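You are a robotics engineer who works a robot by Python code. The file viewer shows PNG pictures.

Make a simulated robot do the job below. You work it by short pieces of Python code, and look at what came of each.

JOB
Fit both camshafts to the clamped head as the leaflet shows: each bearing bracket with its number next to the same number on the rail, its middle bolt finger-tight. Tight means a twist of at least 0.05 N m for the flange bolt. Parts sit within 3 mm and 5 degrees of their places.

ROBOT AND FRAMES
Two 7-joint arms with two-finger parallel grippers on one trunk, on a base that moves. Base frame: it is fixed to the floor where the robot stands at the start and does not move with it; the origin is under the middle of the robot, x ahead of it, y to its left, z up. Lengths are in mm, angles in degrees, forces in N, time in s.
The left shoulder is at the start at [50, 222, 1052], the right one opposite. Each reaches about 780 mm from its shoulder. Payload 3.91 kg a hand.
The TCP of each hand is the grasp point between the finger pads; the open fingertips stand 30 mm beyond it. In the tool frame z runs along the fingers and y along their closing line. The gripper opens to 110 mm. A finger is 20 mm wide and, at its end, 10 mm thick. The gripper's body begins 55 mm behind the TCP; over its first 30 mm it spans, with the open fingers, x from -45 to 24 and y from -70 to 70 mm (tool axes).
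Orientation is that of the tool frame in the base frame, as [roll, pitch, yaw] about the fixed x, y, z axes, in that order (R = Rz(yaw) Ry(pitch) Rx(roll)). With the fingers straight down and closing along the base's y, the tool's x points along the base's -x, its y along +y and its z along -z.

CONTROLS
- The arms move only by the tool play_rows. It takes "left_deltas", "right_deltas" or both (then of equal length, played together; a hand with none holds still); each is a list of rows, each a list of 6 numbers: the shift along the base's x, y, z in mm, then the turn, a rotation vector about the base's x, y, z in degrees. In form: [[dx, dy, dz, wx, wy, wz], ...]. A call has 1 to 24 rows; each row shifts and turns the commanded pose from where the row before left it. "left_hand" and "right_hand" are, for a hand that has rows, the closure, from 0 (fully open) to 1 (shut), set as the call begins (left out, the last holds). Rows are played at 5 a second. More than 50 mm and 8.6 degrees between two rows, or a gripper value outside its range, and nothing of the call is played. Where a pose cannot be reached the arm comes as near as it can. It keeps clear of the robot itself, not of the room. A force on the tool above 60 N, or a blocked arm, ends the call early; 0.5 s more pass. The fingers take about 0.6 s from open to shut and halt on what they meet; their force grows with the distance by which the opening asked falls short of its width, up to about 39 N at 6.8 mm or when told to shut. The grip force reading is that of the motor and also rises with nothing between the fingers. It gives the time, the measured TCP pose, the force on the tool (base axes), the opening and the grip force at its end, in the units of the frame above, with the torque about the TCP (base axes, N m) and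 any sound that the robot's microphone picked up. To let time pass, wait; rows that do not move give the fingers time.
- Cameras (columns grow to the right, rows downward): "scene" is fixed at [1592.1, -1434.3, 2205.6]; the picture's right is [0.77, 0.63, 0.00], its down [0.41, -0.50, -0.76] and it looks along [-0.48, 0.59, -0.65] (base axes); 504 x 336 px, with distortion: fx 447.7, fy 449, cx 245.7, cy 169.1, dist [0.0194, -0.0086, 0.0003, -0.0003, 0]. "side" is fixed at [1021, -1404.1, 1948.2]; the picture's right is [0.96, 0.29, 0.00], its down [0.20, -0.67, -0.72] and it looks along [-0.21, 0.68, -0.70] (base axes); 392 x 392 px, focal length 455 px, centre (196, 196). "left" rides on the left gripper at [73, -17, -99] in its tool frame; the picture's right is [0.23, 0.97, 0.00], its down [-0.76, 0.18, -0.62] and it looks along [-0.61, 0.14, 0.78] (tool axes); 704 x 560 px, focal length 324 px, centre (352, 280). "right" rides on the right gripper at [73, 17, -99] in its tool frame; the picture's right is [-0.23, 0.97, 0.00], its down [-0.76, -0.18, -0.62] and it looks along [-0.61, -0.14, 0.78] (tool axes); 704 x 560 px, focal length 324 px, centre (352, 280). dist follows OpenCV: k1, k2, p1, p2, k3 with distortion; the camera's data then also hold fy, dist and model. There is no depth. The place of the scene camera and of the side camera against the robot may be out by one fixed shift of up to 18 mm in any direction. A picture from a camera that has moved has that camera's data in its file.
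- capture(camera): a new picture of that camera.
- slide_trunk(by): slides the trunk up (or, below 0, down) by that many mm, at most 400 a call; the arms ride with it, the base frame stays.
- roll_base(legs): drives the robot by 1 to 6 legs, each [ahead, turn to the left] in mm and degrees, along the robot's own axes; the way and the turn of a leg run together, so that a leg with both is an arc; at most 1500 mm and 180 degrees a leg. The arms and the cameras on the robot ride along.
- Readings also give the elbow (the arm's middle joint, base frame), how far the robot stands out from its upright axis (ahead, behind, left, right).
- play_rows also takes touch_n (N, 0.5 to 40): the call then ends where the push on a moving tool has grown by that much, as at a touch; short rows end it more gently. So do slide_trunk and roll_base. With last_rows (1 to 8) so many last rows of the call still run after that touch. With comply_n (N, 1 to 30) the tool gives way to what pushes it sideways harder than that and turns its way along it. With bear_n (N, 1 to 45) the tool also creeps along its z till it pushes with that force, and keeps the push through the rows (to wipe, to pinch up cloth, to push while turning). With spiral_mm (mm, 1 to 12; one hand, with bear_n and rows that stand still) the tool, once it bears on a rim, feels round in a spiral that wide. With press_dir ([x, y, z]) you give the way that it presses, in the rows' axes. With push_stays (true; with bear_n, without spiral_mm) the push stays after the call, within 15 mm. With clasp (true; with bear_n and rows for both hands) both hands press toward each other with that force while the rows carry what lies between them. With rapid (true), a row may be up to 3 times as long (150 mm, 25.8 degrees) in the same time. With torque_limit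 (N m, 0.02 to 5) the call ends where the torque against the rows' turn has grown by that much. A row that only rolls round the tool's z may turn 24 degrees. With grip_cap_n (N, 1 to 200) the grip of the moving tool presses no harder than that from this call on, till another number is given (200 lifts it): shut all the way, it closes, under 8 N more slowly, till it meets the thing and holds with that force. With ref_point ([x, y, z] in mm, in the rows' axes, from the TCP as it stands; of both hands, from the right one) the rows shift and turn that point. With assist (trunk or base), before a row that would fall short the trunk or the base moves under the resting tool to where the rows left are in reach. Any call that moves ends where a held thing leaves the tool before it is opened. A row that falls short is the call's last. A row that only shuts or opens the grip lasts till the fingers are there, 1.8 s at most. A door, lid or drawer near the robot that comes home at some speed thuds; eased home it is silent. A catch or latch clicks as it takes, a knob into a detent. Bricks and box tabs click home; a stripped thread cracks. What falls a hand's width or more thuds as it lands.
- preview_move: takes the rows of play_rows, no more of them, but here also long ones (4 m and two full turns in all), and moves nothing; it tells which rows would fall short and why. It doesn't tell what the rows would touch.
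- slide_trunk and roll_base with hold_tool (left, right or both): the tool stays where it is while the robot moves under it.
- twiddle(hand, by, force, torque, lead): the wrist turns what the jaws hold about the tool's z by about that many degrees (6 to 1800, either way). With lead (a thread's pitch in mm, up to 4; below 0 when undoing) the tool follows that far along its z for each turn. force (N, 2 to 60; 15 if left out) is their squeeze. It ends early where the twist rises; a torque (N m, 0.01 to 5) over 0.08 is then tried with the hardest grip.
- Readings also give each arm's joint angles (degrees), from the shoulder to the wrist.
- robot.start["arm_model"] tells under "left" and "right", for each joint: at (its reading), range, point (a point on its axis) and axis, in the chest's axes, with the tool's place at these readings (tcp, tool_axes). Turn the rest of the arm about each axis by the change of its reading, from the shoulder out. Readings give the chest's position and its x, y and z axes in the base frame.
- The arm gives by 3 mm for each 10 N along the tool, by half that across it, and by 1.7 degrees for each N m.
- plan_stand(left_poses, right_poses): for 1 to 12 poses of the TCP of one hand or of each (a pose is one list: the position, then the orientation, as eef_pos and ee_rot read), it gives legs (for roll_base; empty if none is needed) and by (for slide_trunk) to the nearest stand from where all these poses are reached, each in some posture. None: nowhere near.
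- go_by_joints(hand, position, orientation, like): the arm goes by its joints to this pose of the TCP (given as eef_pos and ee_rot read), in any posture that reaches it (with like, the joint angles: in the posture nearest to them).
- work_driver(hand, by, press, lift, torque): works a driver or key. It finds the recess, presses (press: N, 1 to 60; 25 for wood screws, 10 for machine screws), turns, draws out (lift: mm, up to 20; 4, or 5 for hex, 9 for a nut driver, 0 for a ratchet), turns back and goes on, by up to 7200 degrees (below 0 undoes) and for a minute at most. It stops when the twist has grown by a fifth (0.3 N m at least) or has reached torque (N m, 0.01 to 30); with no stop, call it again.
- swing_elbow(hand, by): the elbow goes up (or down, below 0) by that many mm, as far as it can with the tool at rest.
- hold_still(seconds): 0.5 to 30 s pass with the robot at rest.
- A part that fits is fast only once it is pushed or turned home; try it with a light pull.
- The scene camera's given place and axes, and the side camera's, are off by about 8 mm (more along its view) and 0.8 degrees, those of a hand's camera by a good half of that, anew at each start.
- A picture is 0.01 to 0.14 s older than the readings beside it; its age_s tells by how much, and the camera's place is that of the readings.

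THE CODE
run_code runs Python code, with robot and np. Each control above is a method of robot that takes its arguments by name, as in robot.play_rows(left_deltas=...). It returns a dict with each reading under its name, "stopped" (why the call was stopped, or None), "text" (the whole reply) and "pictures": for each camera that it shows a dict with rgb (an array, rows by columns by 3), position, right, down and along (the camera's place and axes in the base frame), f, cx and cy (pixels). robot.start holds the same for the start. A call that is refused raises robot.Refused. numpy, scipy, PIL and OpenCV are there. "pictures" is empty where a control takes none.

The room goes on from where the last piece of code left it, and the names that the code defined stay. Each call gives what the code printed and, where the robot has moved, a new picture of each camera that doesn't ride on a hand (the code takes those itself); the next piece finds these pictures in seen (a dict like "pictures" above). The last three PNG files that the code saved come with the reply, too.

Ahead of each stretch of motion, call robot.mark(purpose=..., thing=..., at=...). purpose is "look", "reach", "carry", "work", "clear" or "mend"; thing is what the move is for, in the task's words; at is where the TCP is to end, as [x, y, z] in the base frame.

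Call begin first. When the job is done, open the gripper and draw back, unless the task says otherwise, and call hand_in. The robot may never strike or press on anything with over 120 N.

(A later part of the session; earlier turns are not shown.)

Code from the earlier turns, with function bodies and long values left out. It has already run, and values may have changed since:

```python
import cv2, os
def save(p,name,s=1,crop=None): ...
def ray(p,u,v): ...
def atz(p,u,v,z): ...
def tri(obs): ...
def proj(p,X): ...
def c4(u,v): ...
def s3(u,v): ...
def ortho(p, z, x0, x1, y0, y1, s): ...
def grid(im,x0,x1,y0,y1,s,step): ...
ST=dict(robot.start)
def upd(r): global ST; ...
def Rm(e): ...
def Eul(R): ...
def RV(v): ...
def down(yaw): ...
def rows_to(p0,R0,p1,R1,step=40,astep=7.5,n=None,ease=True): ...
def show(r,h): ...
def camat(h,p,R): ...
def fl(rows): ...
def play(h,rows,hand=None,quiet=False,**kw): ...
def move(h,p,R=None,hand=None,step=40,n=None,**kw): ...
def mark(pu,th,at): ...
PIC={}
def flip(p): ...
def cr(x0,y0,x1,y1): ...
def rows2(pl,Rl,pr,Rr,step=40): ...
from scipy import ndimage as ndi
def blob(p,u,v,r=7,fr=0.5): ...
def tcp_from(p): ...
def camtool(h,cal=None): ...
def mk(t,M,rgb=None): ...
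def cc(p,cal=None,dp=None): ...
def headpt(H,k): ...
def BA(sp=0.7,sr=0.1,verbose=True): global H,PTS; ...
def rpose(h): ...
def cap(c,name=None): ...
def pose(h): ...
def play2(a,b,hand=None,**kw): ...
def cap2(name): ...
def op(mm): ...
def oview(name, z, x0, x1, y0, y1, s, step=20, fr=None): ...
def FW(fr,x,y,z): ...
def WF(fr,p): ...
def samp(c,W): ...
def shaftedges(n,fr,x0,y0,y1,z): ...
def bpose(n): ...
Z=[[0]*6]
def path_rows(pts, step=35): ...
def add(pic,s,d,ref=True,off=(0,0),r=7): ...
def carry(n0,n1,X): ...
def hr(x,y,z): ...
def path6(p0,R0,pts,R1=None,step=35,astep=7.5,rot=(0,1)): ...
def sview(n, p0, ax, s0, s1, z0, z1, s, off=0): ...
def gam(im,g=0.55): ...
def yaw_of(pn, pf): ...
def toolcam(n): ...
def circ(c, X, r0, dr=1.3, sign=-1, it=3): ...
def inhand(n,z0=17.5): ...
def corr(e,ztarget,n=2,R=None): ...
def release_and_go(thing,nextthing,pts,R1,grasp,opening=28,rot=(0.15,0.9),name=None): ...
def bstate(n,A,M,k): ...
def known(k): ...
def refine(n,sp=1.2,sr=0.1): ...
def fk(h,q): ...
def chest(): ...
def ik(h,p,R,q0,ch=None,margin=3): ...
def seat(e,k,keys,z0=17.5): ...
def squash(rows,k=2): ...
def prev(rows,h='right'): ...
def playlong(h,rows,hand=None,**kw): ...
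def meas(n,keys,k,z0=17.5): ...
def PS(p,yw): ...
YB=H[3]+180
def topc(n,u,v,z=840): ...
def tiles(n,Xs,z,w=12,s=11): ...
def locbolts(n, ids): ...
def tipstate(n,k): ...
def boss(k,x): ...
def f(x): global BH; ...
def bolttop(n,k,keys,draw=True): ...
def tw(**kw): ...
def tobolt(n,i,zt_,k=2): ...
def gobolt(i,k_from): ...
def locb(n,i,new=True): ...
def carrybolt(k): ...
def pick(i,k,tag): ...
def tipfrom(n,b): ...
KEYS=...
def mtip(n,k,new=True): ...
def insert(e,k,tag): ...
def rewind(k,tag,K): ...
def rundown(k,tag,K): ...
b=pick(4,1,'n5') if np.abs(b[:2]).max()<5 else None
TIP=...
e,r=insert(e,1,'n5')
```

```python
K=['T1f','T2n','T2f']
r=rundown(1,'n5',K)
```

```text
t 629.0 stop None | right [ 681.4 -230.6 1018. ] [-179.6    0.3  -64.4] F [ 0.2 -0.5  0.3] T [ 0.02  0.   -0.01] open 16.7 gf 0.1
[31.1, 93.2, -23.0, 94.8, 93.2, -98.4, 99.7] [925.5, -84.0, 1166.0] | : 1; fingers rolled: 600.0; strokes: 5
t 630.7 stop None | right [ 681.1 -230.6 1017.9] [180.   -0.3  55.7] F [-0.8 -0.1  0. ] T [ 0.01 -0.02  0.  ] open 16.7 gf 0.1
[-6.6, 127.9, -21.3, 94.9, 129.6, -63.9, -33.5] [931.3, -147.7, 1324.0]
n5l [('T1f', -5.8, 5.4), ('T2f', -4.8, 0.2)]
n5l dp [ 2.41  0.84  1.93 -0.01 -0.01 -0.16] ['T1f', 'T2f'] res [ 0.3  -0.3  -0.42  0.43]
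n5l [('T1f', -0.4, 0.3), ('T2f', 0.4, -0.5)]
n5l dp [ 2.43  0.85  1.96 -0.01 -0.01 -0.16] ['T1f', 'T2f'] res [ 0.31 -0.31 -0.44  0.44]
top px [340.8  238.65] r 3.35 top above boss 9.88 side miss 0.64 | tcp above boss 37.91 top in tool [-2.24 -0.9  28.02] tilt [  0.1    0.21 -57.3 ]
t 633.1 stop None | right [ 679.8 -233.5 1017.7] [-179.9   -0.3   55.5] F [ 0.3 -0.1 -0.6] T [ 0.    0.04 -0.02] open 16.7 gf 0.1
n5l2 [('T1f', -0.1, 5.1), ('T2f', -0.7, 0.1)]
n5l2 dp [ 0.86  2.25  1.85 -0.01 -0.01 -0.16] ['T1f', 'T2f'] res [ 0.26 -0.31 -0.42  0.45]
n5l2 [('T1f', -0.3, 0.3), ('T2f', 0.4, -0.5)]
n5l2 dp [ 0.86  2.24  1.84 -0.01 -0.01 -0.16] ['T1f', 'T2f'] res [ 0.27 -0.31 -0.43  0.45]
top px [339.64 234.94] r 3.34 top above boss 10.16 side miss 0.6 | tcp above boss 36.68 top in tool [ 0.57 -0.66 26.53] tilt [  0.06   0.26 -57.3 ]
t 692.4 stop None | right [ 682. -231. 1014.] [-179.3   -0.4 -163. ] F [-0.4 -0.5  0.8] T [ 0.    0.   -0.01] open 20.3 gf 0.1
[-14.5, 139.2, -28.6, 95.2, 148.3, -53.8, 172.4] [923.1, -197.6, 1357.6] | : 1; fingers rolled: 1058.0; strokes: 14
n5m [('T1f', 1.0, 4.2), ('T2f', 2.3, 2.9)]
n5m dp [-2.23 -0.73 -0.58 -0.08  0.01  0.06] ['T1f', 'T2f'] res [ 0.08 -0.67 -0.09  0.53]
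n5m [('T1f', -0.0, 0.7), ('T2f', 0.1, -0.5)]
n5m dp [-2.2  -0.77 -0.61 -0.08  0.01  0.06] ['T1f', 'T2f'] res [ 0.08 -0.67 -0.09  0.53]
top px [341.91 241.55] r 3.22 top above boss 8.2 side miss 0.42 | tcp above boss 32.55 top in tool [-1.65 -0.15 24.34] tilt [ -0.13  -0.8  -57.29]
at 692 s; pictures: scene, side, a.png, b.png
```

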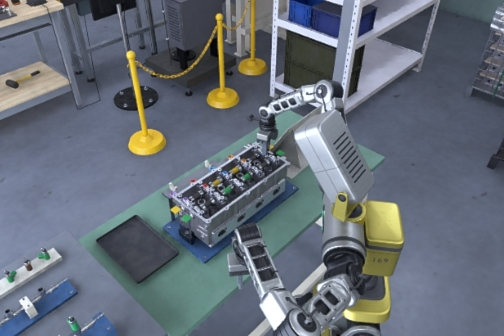

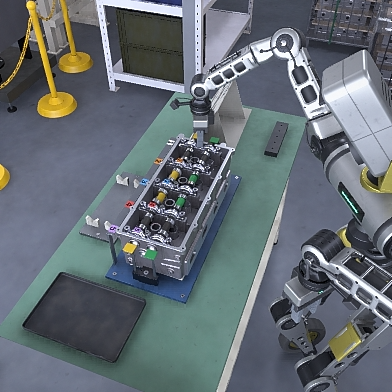

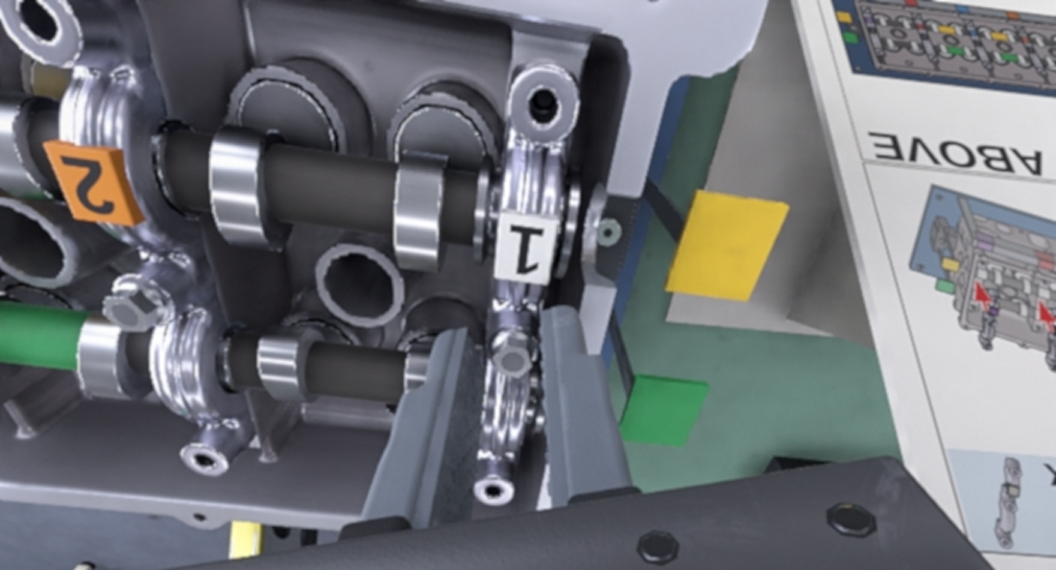

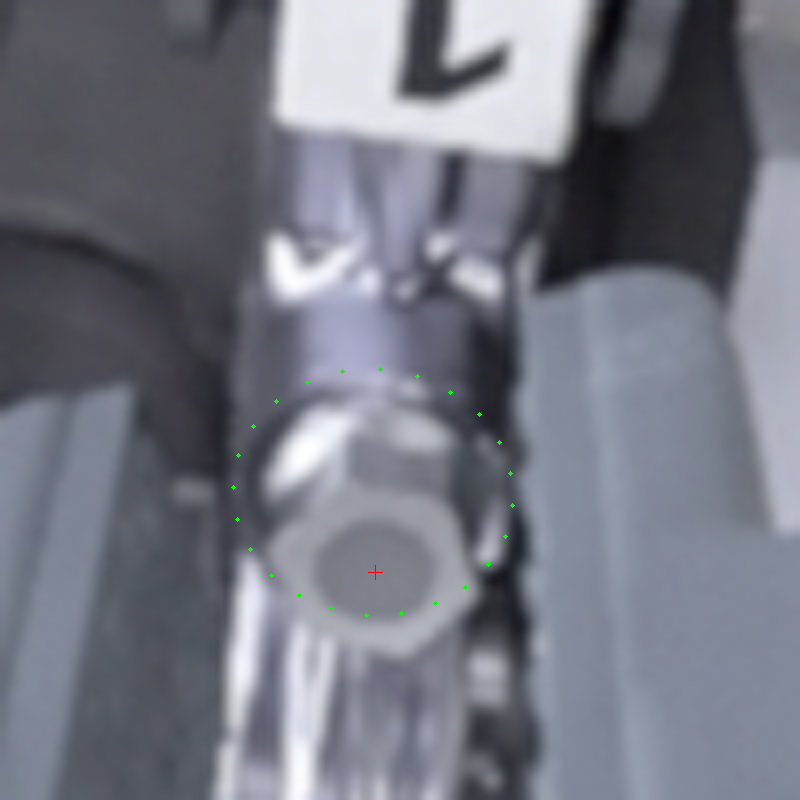

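```python
mark('work','flange bolt',boss(1,0)+[0,0,33.5])
t,R=pose('right')
play('right',[[0,0,0.1,0,0,22.5]]*8+Z)
print(ST['right_joint angles'],ST['right_elbow'])
cap('right','n5n');hgt,b=bolttop('n5n',1,K)
```

```text
t 694.6 stop None | right [ 682.3 -231.7 1014.6] [-179.5   -0.2   17.6] F [-0.2  1.2 -0.6] T [0.04 0.02 0.01] open 20.3 gf 0.0
[3.9, 111.0, -14.2, 95.4, 109.8, -79.0, 14.4] [933.4, -101.2, 1253.7]
n5n [('T1f', 5.6, 4.5), ('T2f', 0.8, 5.0)]
n5n dp [ 1.26  1.83  0.8   0.01 -0.01  0.16] ['T1f', 'T2f'] res [-0.1   0.28  0.08 -0.32]
n5n [('T1f', 0.1, -0.3), ('T2f', -0.1, 0.4)]
n5n dp [ 1.25  1.81  0.78  0.01 -0.01  0.17] ['T1f', 'T2f'] res [-0.1   0.3   0.08 -0.34]
top px [339.78 240.33] r 3.25 top above boss 10.34 side miss 0.49 | tcp above boss 34.48 top in tool [-0.72 -0.86 24.15] tilt [ -0.12   0.54 -57.3 ]
at 695 s; pictures: scene, side, a.png, b.png
```

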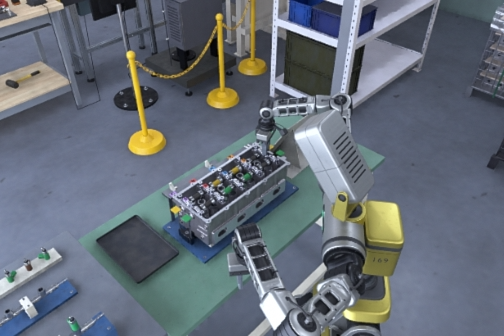

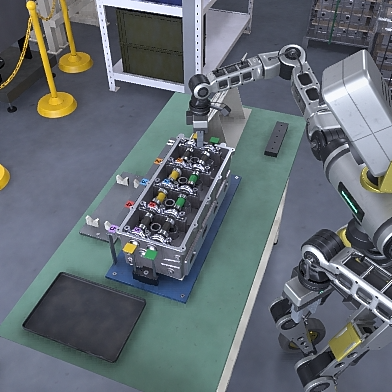

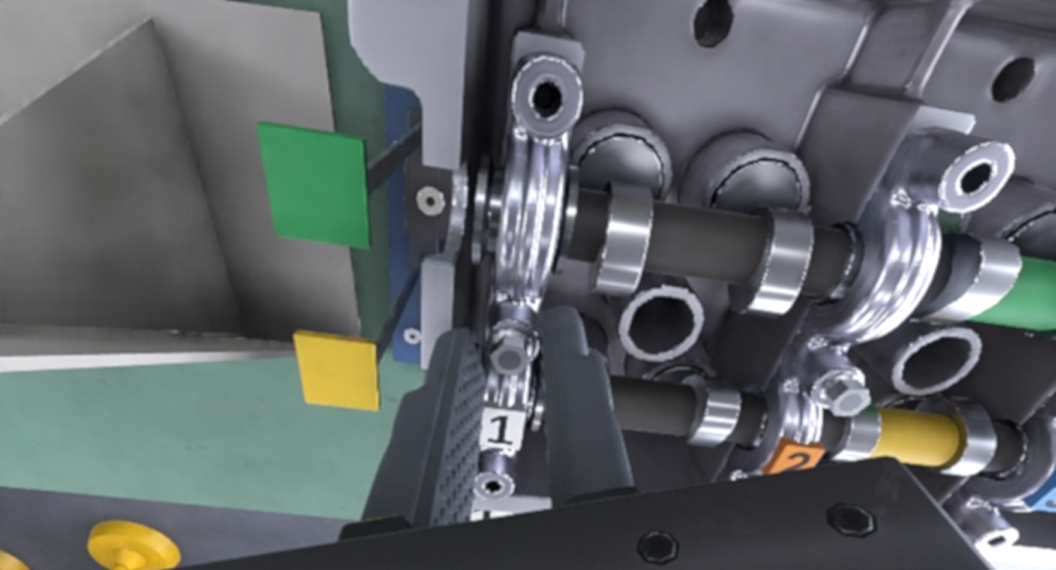

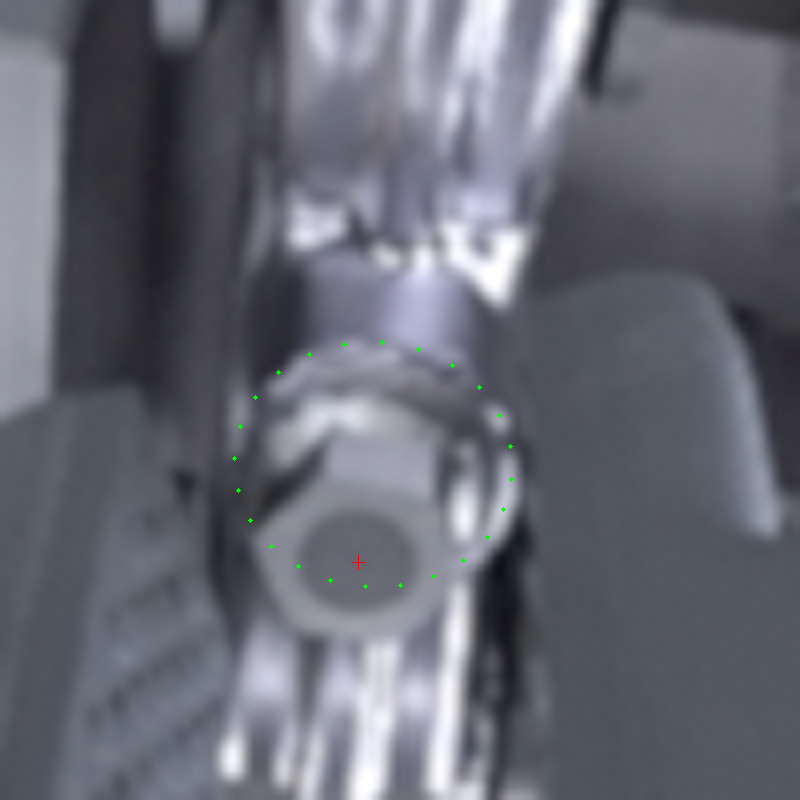

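```python
r=tw(by=720,lead=1.0,torque=0.12)
cap('right','n5o');hgt,b=bolttop('n5o',1,K)
```

```text
t 738.0 stop None | right [ 681.8 -229.6 1014.9] [-179.4    0.5  -96.4] F [-0.8  0.5  0.4] T [0.   0.02 0.02] open 21.3 gf 0.1
[23.8, 94.4, -17.8, 94.5, 94.5, -96.5, 131.4] [926.2, -84.0, 1171.5] | : 1; fingers rolled: 720.0; strokes: 9
n5o [('T1f', 0.3, 0.7)]
n5o dp [ 0.01 -0.3  -0.14 -0.    0.   -0.  ] ['T1f'] res [-0.   -0.01]
n5o [('T1f', 0.0, -0.0)]
n5o dp [ 0.02 -0.3  -0.14 -0.    0.   -0.  ] ['T1f'] res [-0.   -0.01]
top px [340.66 239.21] r 3.2 top above boss 9.53 side miss 0.61 | tcp above boss 32.45 top in tool [ 0.45 -0.13 22.92] tilt [  0.58   0.42 -57.3 ]
at 738 s; pictures: scene, side, a.png, b.png
```

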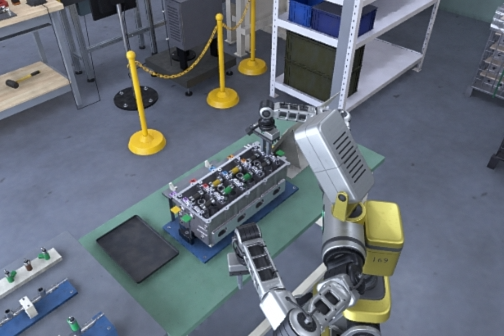

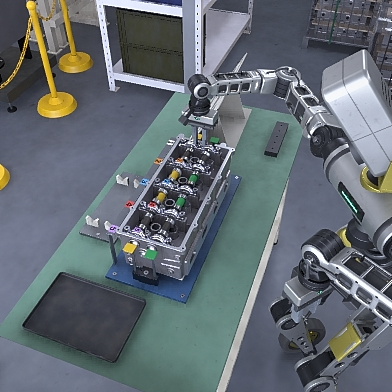

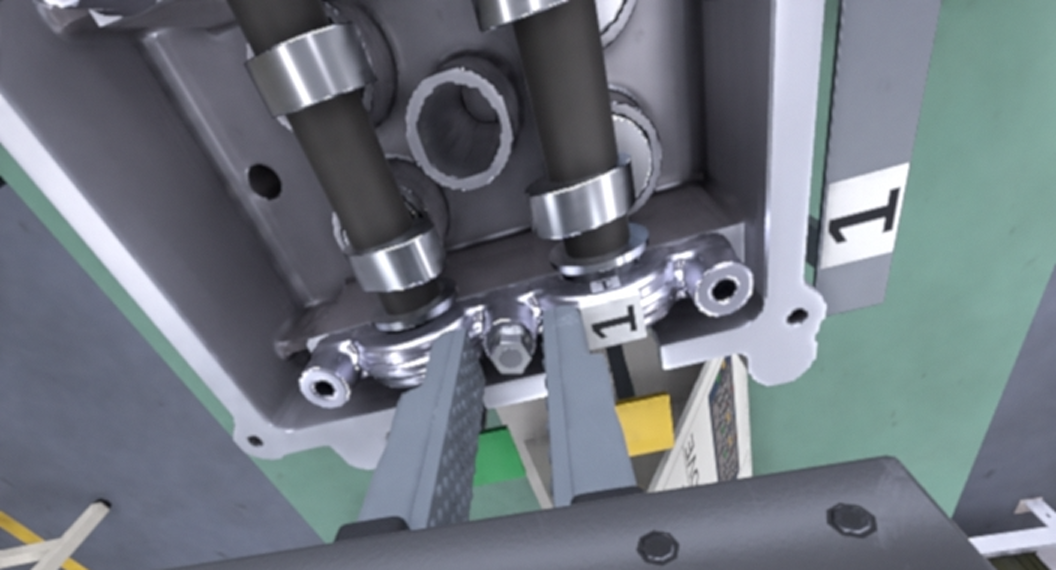

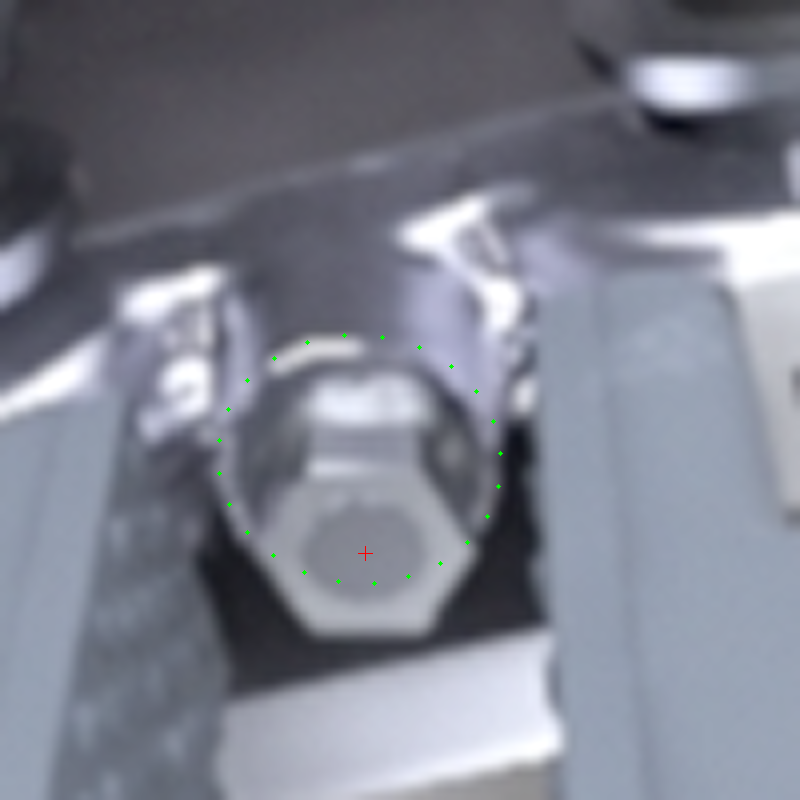

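```python
names=['n1r','n1s','n2k','n2l','n2m','n3l','n3m','n4l','n4m','n5l','n5l2','n5m','n5n','n5o']
tiles=[]
for n in names:
    p=PIC[n];im=cv2.resize(gam(p['rgb'],.8)[195:265,310:375],None,fx=5,fy=5,interpolation=cv2.INTER_CUBIC).copy()
    t,R=p['tcp']
    cv2.putText(im,'%s y%d z%.1f'%(n,Eul(R)[2],t[2]),(5,20),0,0.6,(255,255,0),2)
    tiles.append(im)
tiles.append(np.zeros_like(tiles[0]))
M=np.vstack([np.hstack(tiles[i:i+5]) for i in (0,5,10)])
save(M,'a.png')
```

```text
at 738 s; pictures: a.png
```

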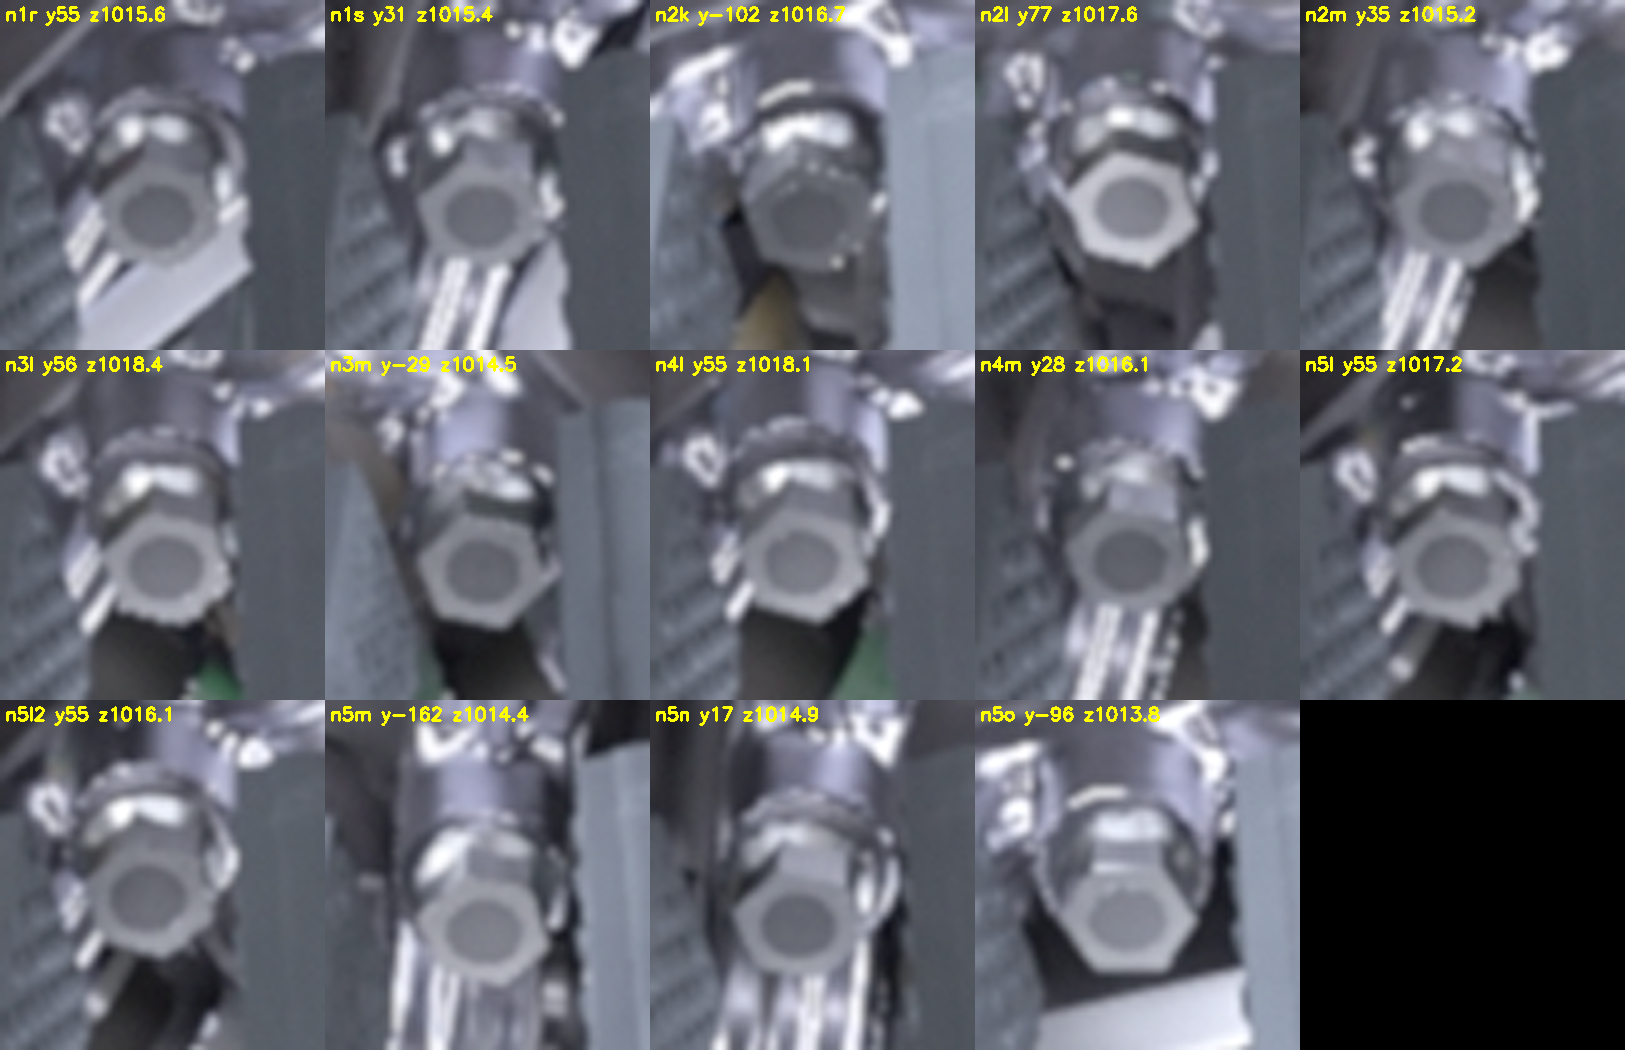

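```python
def rect(n,k,hz,half=14,s=14):
    c=cc(n);B=boss(k,0)+[0,0,hz]
    g=np.arange(-half,half,1/s);X,Y=np.meshgrid(g,-g)
    W=np.stack([X,Y,0*X],-1)+B
    uv=proj(c,W)-.5
    return cv2.remap(gam(c['rgb'],.8),uv[...,0].astype(np.float32),uv[...,1].astype(np.float32),cv2.INTER_CUBIC)
KK={'n2':4,'n3':3,'n4':2,'n5':1,'n1':5}
tiles=[]
for n in ['n2k','n2l','n2m','n3l','n3m','n4l','n4m','n5l','n5l2','n5m','n5n','n5o']:
    im=rect(n,KK[n[:2]],9).copy()
    cv2.putText(im,'%s y%d'%(n,Eul(PIC[n]['tcp'][1])[2]),(5,20),0,0.6,(255,255,0),2)
    cv2.drawMarker(im,(196,196),(255,0,0),0,10,1)
    tiles.append(im)
save(np.vstack([np.hstack(tiles[i:i+4]) for i in (0,4,8)]),'a.png')
for n,k in [('n3l',3),('n3m',3),('n4l',2),('n4m',2)]:
    try: bolttop(n,k,KEYS[k],draw=False)
    except Exception as ex: print(n,ex)
```

```text
n3l [('T3f', 0.0, 0.1), ('T3n', 7.5, 2.4), ('T2n', -0.0, -0.0), ('T4f', 0.0, -0.1)]
n3l dp [ 0.29  1.46 -0.16 -0.05 -0.08 -0.01] ['T3f', 'T2n', 'T4f', 'T3n'] res [ 0.27  0.04  0.15  0.42  0.21  0.15 -7.28 -2.09]
n3l [('T3f', -0.3, -0.1), ('T2n', -0.2, -0.4), ('T4f', -0.2, -0.2)]
n3l dp [ 0.28  1.46 -0.15 -0.05 -0.09 -0.02] ['T3f', 'T2n', 'T4f', 'T3n'] res [ 0.26  0.02  0.16  0.42  0.21  0.18 -7.27 -2.11]
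top px [343.2  238.73] r 3.3 top above boss 10.58 side miss 0.3 | tcp above boss 37.08 top in tool [-1.65  0.39 26.5 ] tilt [  0.28  -0.1  -57.3 ]
n3m [('T3f', -0.0, -0.0), ('T3n', 0.3, -1.1), ('T2m', 0.0, 0.1)]
n3m dp [ 1.37  0.17  0.21 -0.05  0.05 -0.07] ['T3f', 'T2m', 'T3n'] res [ 0.01 -0.19  0.2  -0.23 -0.24  0.6 ]
n3m [('T3f', 0.0, 0.2), ('T3n', 0.8, -0.6), ('T2m', -0.2, 0.2)]
n3m dp [ 1.39  0.3   0.03 -0.03  0.05 -0.09] ['T3f', 'T2m', 'T3n'] res [ 0.07 -0.31  0.3  -0.11 -0.46  0.69]
top px [341.58 239.55] r 3.17 top above boss 7.57 side miss 0.61 | tcp above boss 33.36 top in tool [-1.47 -0.28 25.77] tilt [  0.74  -0.42 -57.29]
n4l [('T2f', 0.3, -0.6), ('T2n', 9.3, 2.3), ('T1n', 0.0, 0.4), ('T3f', -0.5, 0.3)]
n4l dp [ 0.59  0.87 -0.26 -0.06 -0.1  -0.03] ['T2f', 'T1n', 'T3f', 'T2n'] res [ 0.03  0.78  0.12  0.09  0.81 -0.22 -9.   -1.9 ]
n4l [('T2f', -0.1, -0.8), ('T1n', -0.1, -0.1), ('T3f', -0.8, 0.2)]
n4l dp [ 0.6   0.87 -0.26 -0.06 -0.1  -0.03] ['T2f', 'T1n', 'T3f', 'T2n'] res [ 0.04  0.8   0.11  0.1   0.79 -0.23 -9.   -1.89]
top px [340.32 237.75] r 3.27 top above boss 10.78 side miss 0.31 | tcp above boss 36.64 top in tool [-0.5  -0.61 25.87] tilt [ -0.22   0.52 -57.3 ]
n4m [('T2f', -0.1, -1.1), ('T1m', -0.0, 0.7), ('T1n', 0.2, -0.2), ('T3f', -0.0, 0.4)]
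n4m dp [ 2.33 -0.22 -0.24  0.04  0.03 -0.09] ['T2f', 'T1n', 'T1m', 'T3f'] res [ 0.1   1.04 -0.18  0.22  0.01 -0.76  0.03 -0.43]
n4m [('T2f', -0.1, -1.0), ('T1m', -0.0, 0.8), ('T1n', 0.2, -0.2), ('T3f', -0.1, 0.4)]
n4m dp [ 2.34 -0.22 -0.25  0.04  0.02 -0.09] ['T2f', 'T1n', 'T1m', 'T3f'] res [ 0.1   1.05 -0.18  0.19 -0.   -0.73  0.04 -0.43]
top px [341.   237.43] r 3.17 top above boss 7.27 side miss 0.21 | tcp above boss 34.69 top in tool [-1.31 -0.55 27.43] tilt [ -0.43   0.78 -57.29]
at 738 s; pictures: a.png
```

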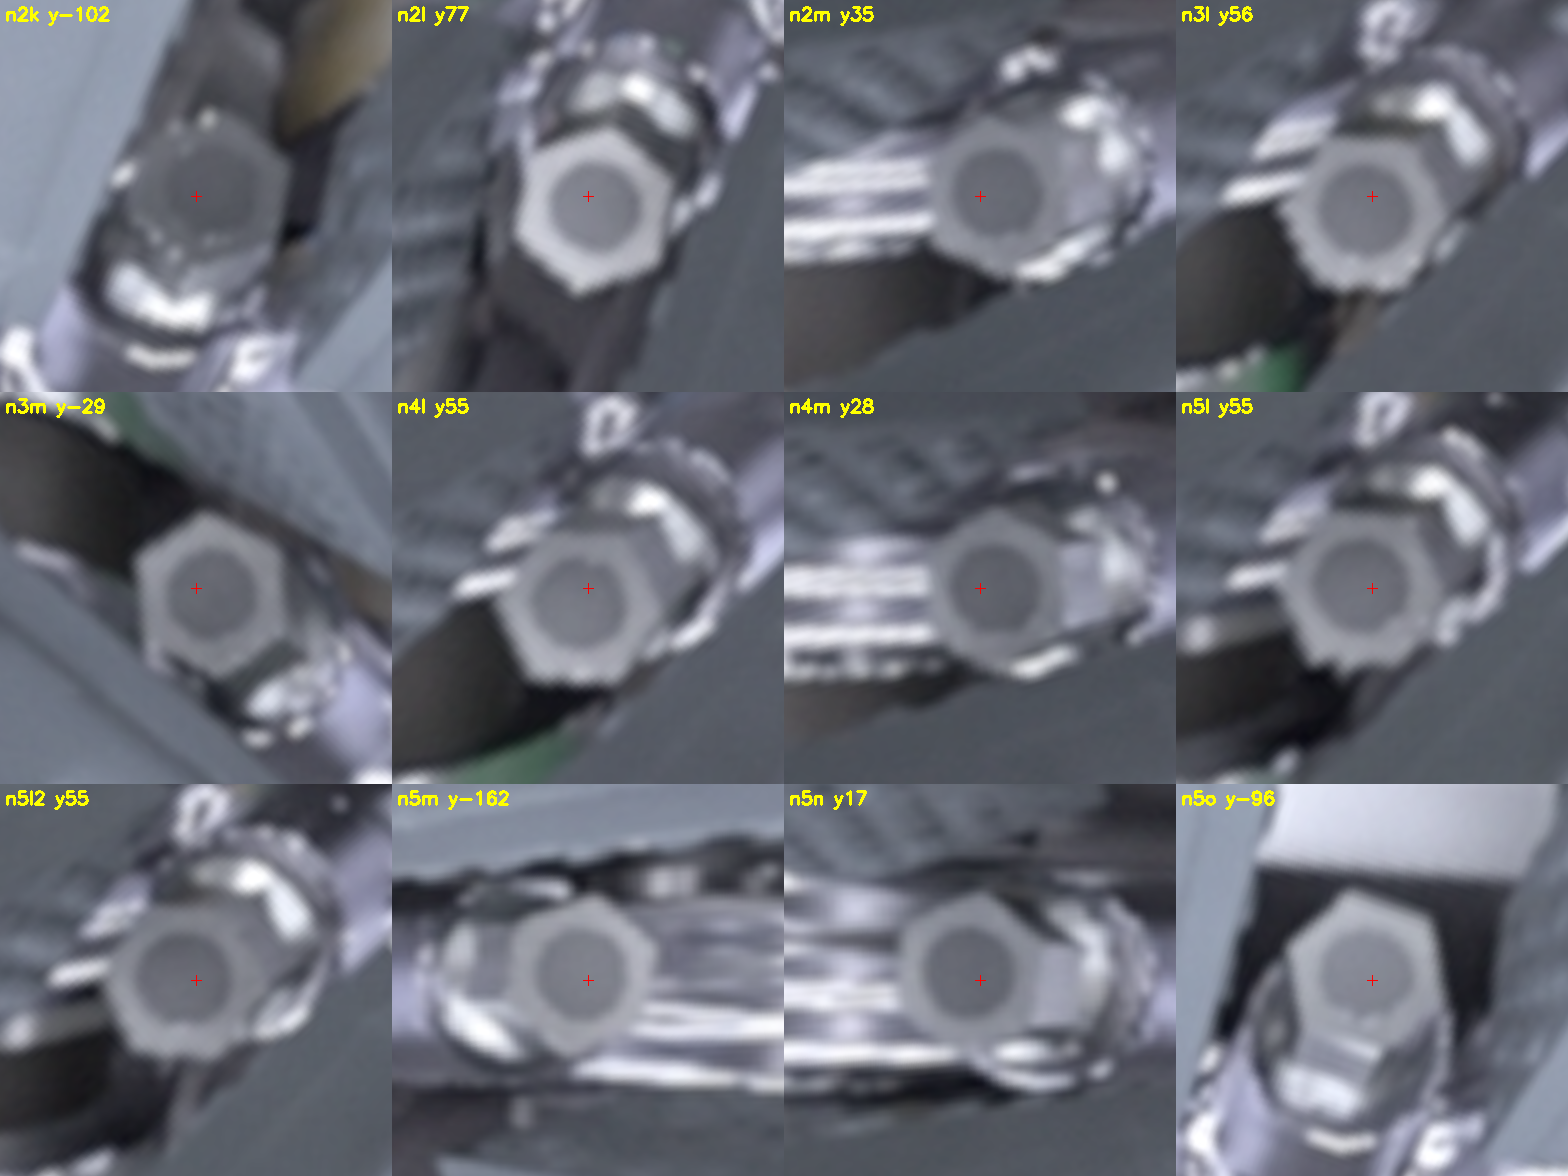

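```python
mark('mend','flange bolt',boss(1,0)+[0,0,35])
t,R=pose('right')
dy=38-Eul(R)[2]
play('right',[[0,0,2.7/3,0,0,dy/6]]*3+[[0,0,0,0,0,dy/6]]*3+Z)
print(ST['right_joint angles'],ST['right_elbow'])
cap('right','n5p');hgt,b=bolttop('n5p',1,K);print(PIC['n5p']['tcp'][0])
```

```text
t 739.7 stop None | right [ 681.3 -229.8 1016.3] [-179.4    0.6   38.1] F [ 0.  -0.1  0.8] T [-0.01 -0.04 -0.01] open 21.3 gf 0.0
[26.1, 96.3, -21.3, 95.7, 95.6, -93.8, -2.8] [925.3, -83.4, 1184.4]
n5p [('T1f', 2.7, 4.2), ('T2f', -2.8, 2.2)]
n5p dp [ 0.89  1.77  2.   -0.01 -0.01  0.23] ['T1f', 'T2f'] res [-0.29  0.27  0.36 -0.36]
n5p [('T1f', 0.3, -0.3), ('T2f', -0.4, 0.4)]
n5p dp [ 0.88  1.77  2.03 -0.01 -0.01  0.23] ['T1f', 'T2f'] res [-0.29  0.28  0.36 -0.37]
top px [342.7  236.57] r 3.19 top above boss 9.22 side miss 0.9 | tcp above boss 36.09 top in tool [-0.75  0.38 26.88] tilt [ -0.8    0.03 -57.29]
[ 680.62 -230.83 1015.26]
at 740 s; pictures: scene, side, a.png, b.png
```

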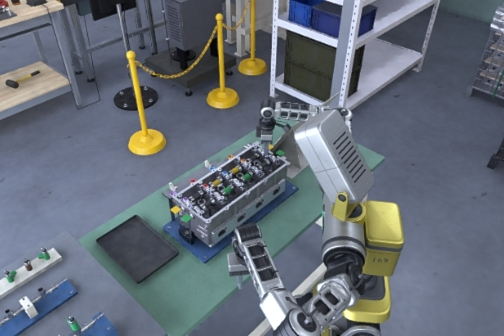

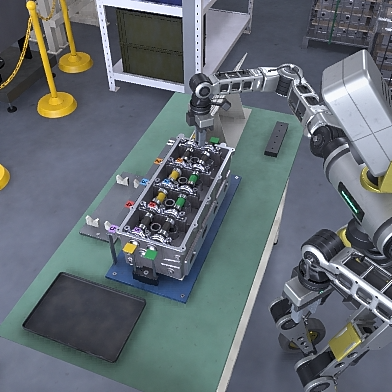

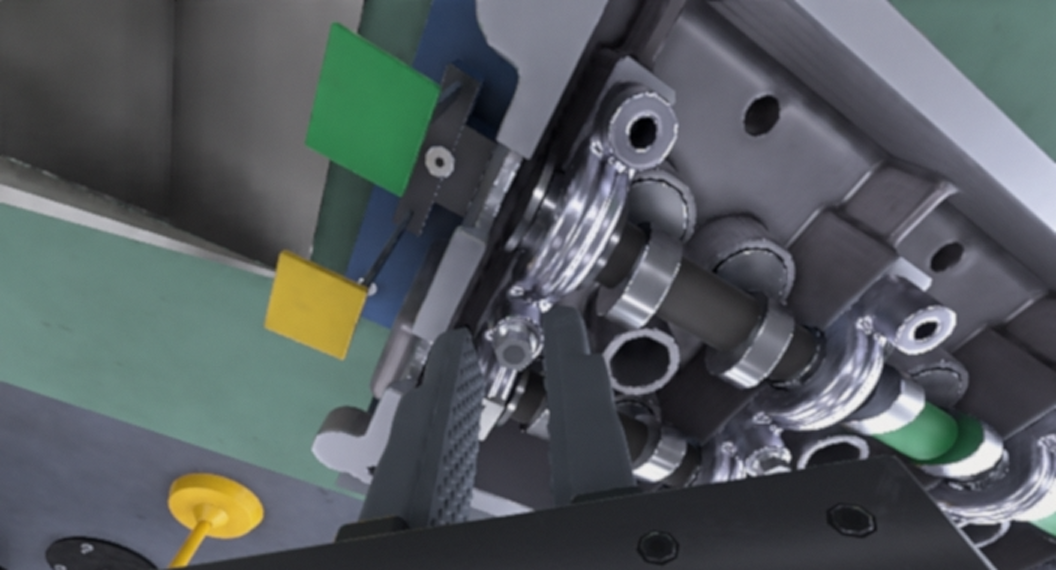

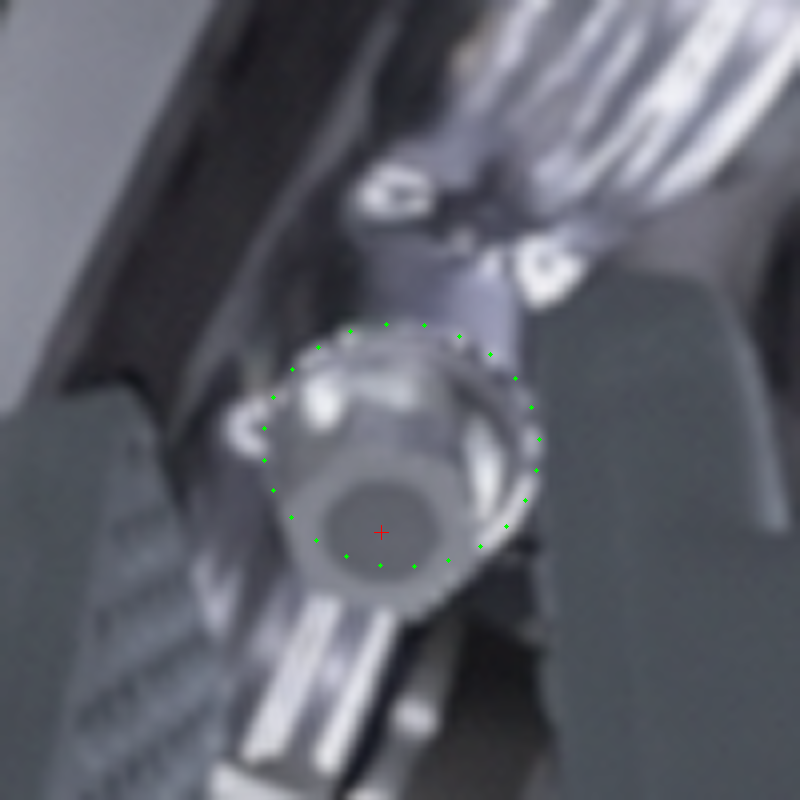

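```python
mark('work','flange bolt',boss(1,0)+[0,0,34])
r=tw(by=840,lead=1.0,torque=0.12)
cap('right','n5q');hgt,b=bolttop('n5q',1,K);print(PIC['n5q']['tcp'][0])
```

```text
t 750.4 stop the twist at the wrist rose to the torque asked for | right [ 682.8 -231.3 1017.6] [180.    0.9 -28.8] F [-0.3  0.2  0.2] T [0.01 0.01 0.01] open 17.2 gf 0.0
[25.3, 96.6, -20.6, 96.1, 95.5, -93.7, 64.4] [931.7, -80.4, 1183.3] | : 1; fingers rolled: 125.0; strokes: 3; stopped: the twist at the wrist rose to the torque asked for
n5q [('T1f', -0.2, 0.2), ('T2n', -1.7, 1.8)]
n5q dp [-0.02 -0.47  0.11  0.02 -0.03  0.19] ['T1f', 'T2n'] res [-0.05  0.27  0.07 -0.33]
n5q [('T1f', 0.1, -0.3), ('T2n', -0.1, 0.3)]
n5q dp [-0.02 -0.47  0.11  0.02 -0.03  0.18] ['T1f', 'T2n'] res [-0.05  0.26  0.07 -0.32]
top px [341.41 237.49] r 3.19 top above boss 9.4 side miss 0.02 | tcp above boss 35.41 top in tool [-0.58 -0.14 26.03] tilt [ -0.87   0.41 -57.29]
[ 681.93 -230.77 1016.51]
at 750 s; pictures: scene, side, a.png, b.png
```

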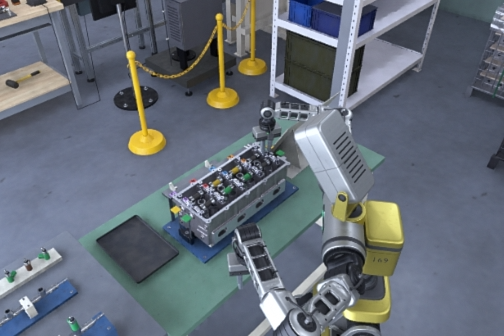

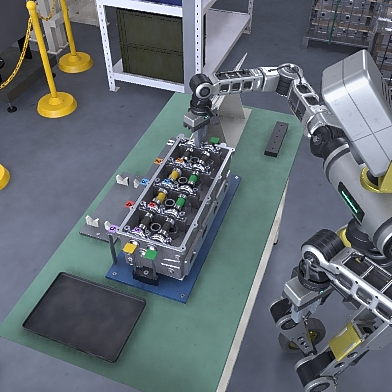

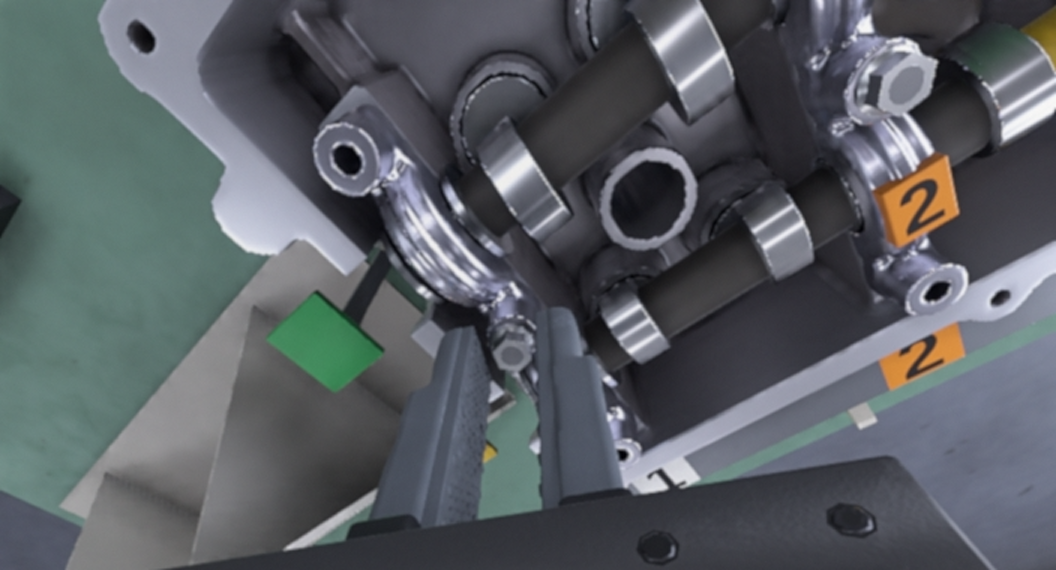

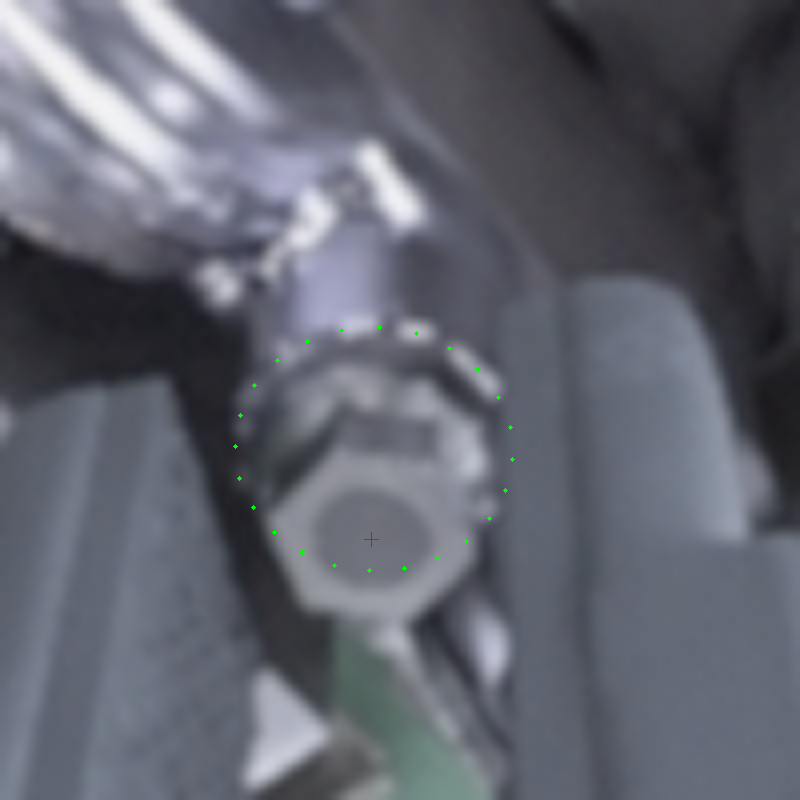

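```python
def topuv(n,k,hz=8):
    c=cc(n);G=ndi.gaussian_filter(cv2.cvtColor(c['rgb'],cv2.COLOR_RGB2GRAY).astype(np.float32),0.6)
    th=np.linspace(0,2*np.pi,24,endpoint=False);U=np.stack([np.cos(th),np.sin(th),0*th],1)
    def val(W): uv=proj(c,W)-.5;return ndi.map_coordinates(G,[uv[...,1],uv[...,0]],order=1)
    X0=boss(k,0)+[0,0,hz]
    g=np.arange(-3,3.01,0.2);O=np.stack([*np.meshgrid(g,g),np.zeros((len(g),len(g)))],-1).reshape(-1,1,3)+X0
    ring=val(O+U*4.1);inn=np.concatenate([val(O+U*2.4),val(O+U*1.2)],1)
    sc=np.percentile(ring,20,axis=1)-inn.mean(1)-1.5*inn.std(1)
    X,r0=circ(c,O[sc.argmax(),0],3.3,dr=0.7,sign=1);return proj(c,X),r0
def tri(ns,k,groups=None):
    groups=groups or [0]*len(ns);A=[];y=[]
    for n,gi in zip(ns,groups):
        uv,r0=topuv(n,k);o,d=ray(cc(n),*uv);o=o-boss(k,0);s=d[:2]/d[2];q=o[:2]-s*o[2]
        print(n,uv,round(r0,2),s)
        for i in range(2):
            row=np.zeros(3+max(groups));row[i]=1;row[2+gi]=-s[i];A.append(row);y.append(q[i])
    A=np.array(A);y=np.array(y);x=np.linalg.lstsq(A,y,rcond=None)[0];print('bolt',k,'axis',x[:2],'heights',x[2:],'res',A@x-y)
tri(['n5l','n5l2','n5m','n5n','n5o','n5p','n5q'],1,[0,0,1,1,2,2,3])
tri(['n4m','n5i','n5j','n5m','n5n','n5q'],2)
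tiles=[]
for n,k in [('n5p',1),('n5q',1),('n5m',1),('n5o',1),('n4m',2),('n5m',2),('n5n',2),('n5q',2)]:
    im=rect(n,k,0).copy();cv2.putText(im,'%s b%d'%(n,k),(5,20),0,0.6,(255,255,0),2)
    cv2.drawMarker(im,(196,196),(255,0,0),0,10,1)
    for a in np.linspace(0,6.283,24): cv2.circle(im,(int(196+112*np.cos(a)),int(196+112*np.sin(a))),1,(0,255,0),-1)
    tiles.append(im)
save(np.vstack([np.hstack(tiles[i:i+4]) for i in (0,4)]),'a.png')
```

```text
n5l [340.8  238.64] 3.45 [0.47 0.37]
n5l2 [339.64 234.94] 3.45 [0.46 0.36]
n5m [341.91 241.54] 3.32 [-0.61  0.01]
n5n [339.79 240.33] 3.36 [ 0.61 -0.  ]
n5o [340.66 239.23] 3.31 [-0.25 -0.57]
n5p [342.72 236.58] 3.31 [0.57 0.22]
n5q [341.4  237.49] 3.29 [ 0.44 -0.44]
bolt 1 axis [-0.52  0.52] heights [9.86 9.27 8.93 8.21] res [-0.12  0.02 -0.02  0.15  0.14  0.1   0.14  0.03 -0.11 -0.08 -0.03 -0.24  0.01  0.01]
n4m [341.01 237.44] 3.29 [0.6 0.1]
n5i [571.01 160.52] 3.34 [0.52 0.54]
n5j [598.59 177.89] 3.35 [0.6  0.63]
n5m [ 83.54 210.18] 3.29 [-0.55  0.89]
n5n [567.25 268.59] 3.35 [0.67 0.87]
n5q [604.21  57.11] 3.34 [0.5  0.43]
bolt 2 axis [ 0.31 -0.16] heights [8.42] res [-0.41 -0.07 -0.36 -0.05 -0.17  0.07  0.18  0.05  0.51  0.26  0.25 -0.26]
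at 750 s; pictures: a.png
```

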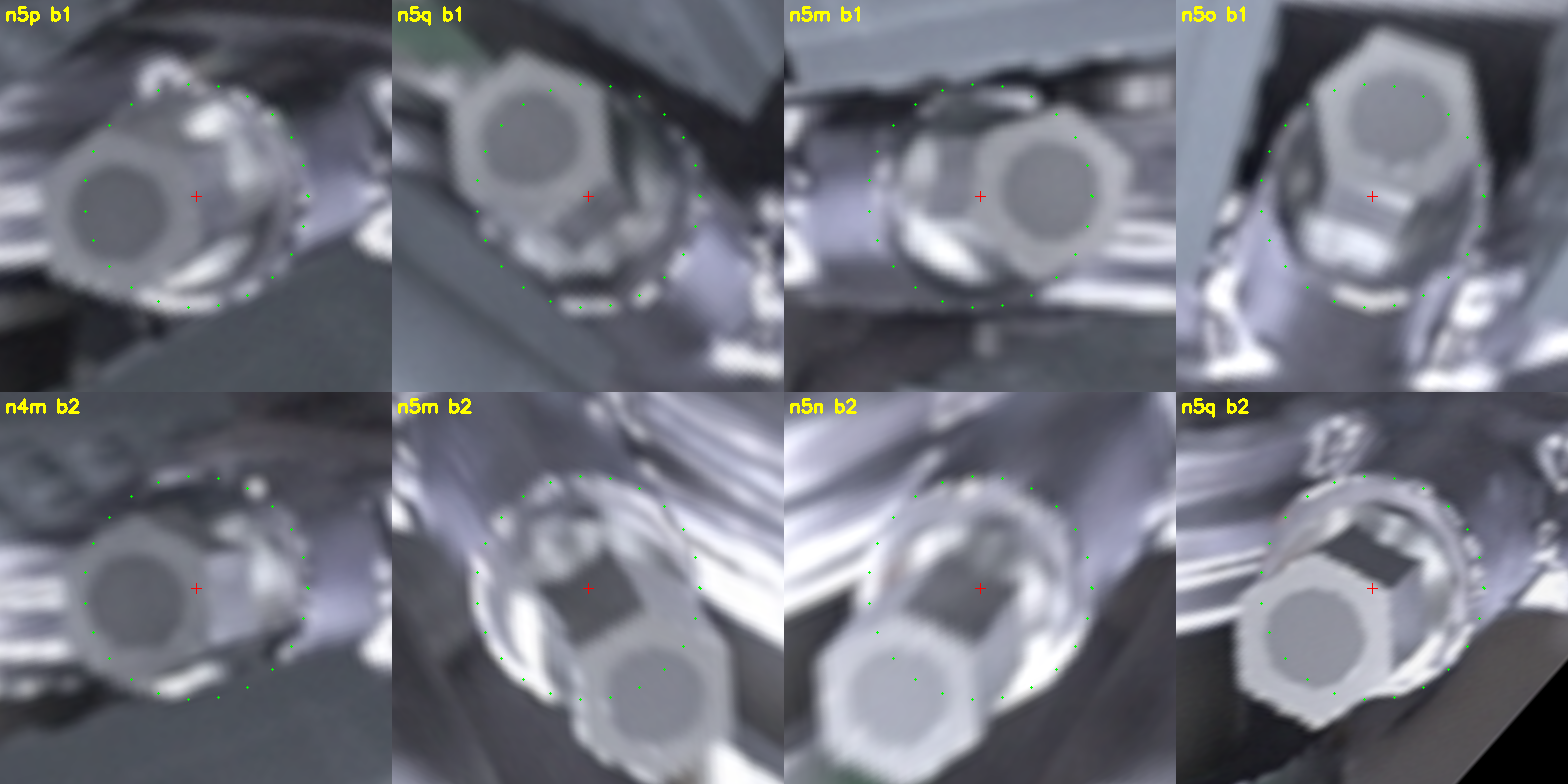

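```python
t,R=pose('right')
rows=path6(t,R,[t+[0,0,25],t+[25,-15,55],np.array([790,-300,1105.]),np.array([850,-430,1130.])],down(YB),35)
print(np.round(rows,1))
print(prev(rows))
```

```text
[[  0.    0.   15.8  -0.   -0.    1.2]
 [ 13.5  -8.1  25.3  -0.   -0.1   2.5]
 [ 21.4 -13.3  17.8  -0.   -0.1   2.5]
 [ 25.1 -16.4  10.1  -0.   -0.1   2.5]
 [ 25.1 -16.4  10.1  -0.   -0.1   2.5]
 [ 24.1 -17.4   9.7  -0.   -0.1   2.5]
 [ 13.1 -28.3   5.5  -0.   -0.1   2.5]
 [ 13.1 -28.3   5.5  -0.   -0.1   2.5]
 [ 13.1 -28.3   5.5  -0.   -0.1   2.5]
 [ 13.1 -28.3   5.5  -0.   -0.1   2.5]
 [  6.5 -14.2   2.7  -0.   -0.    1.2]]
every row is in reach 11
True
at 750 s; pictures: scene, side
```

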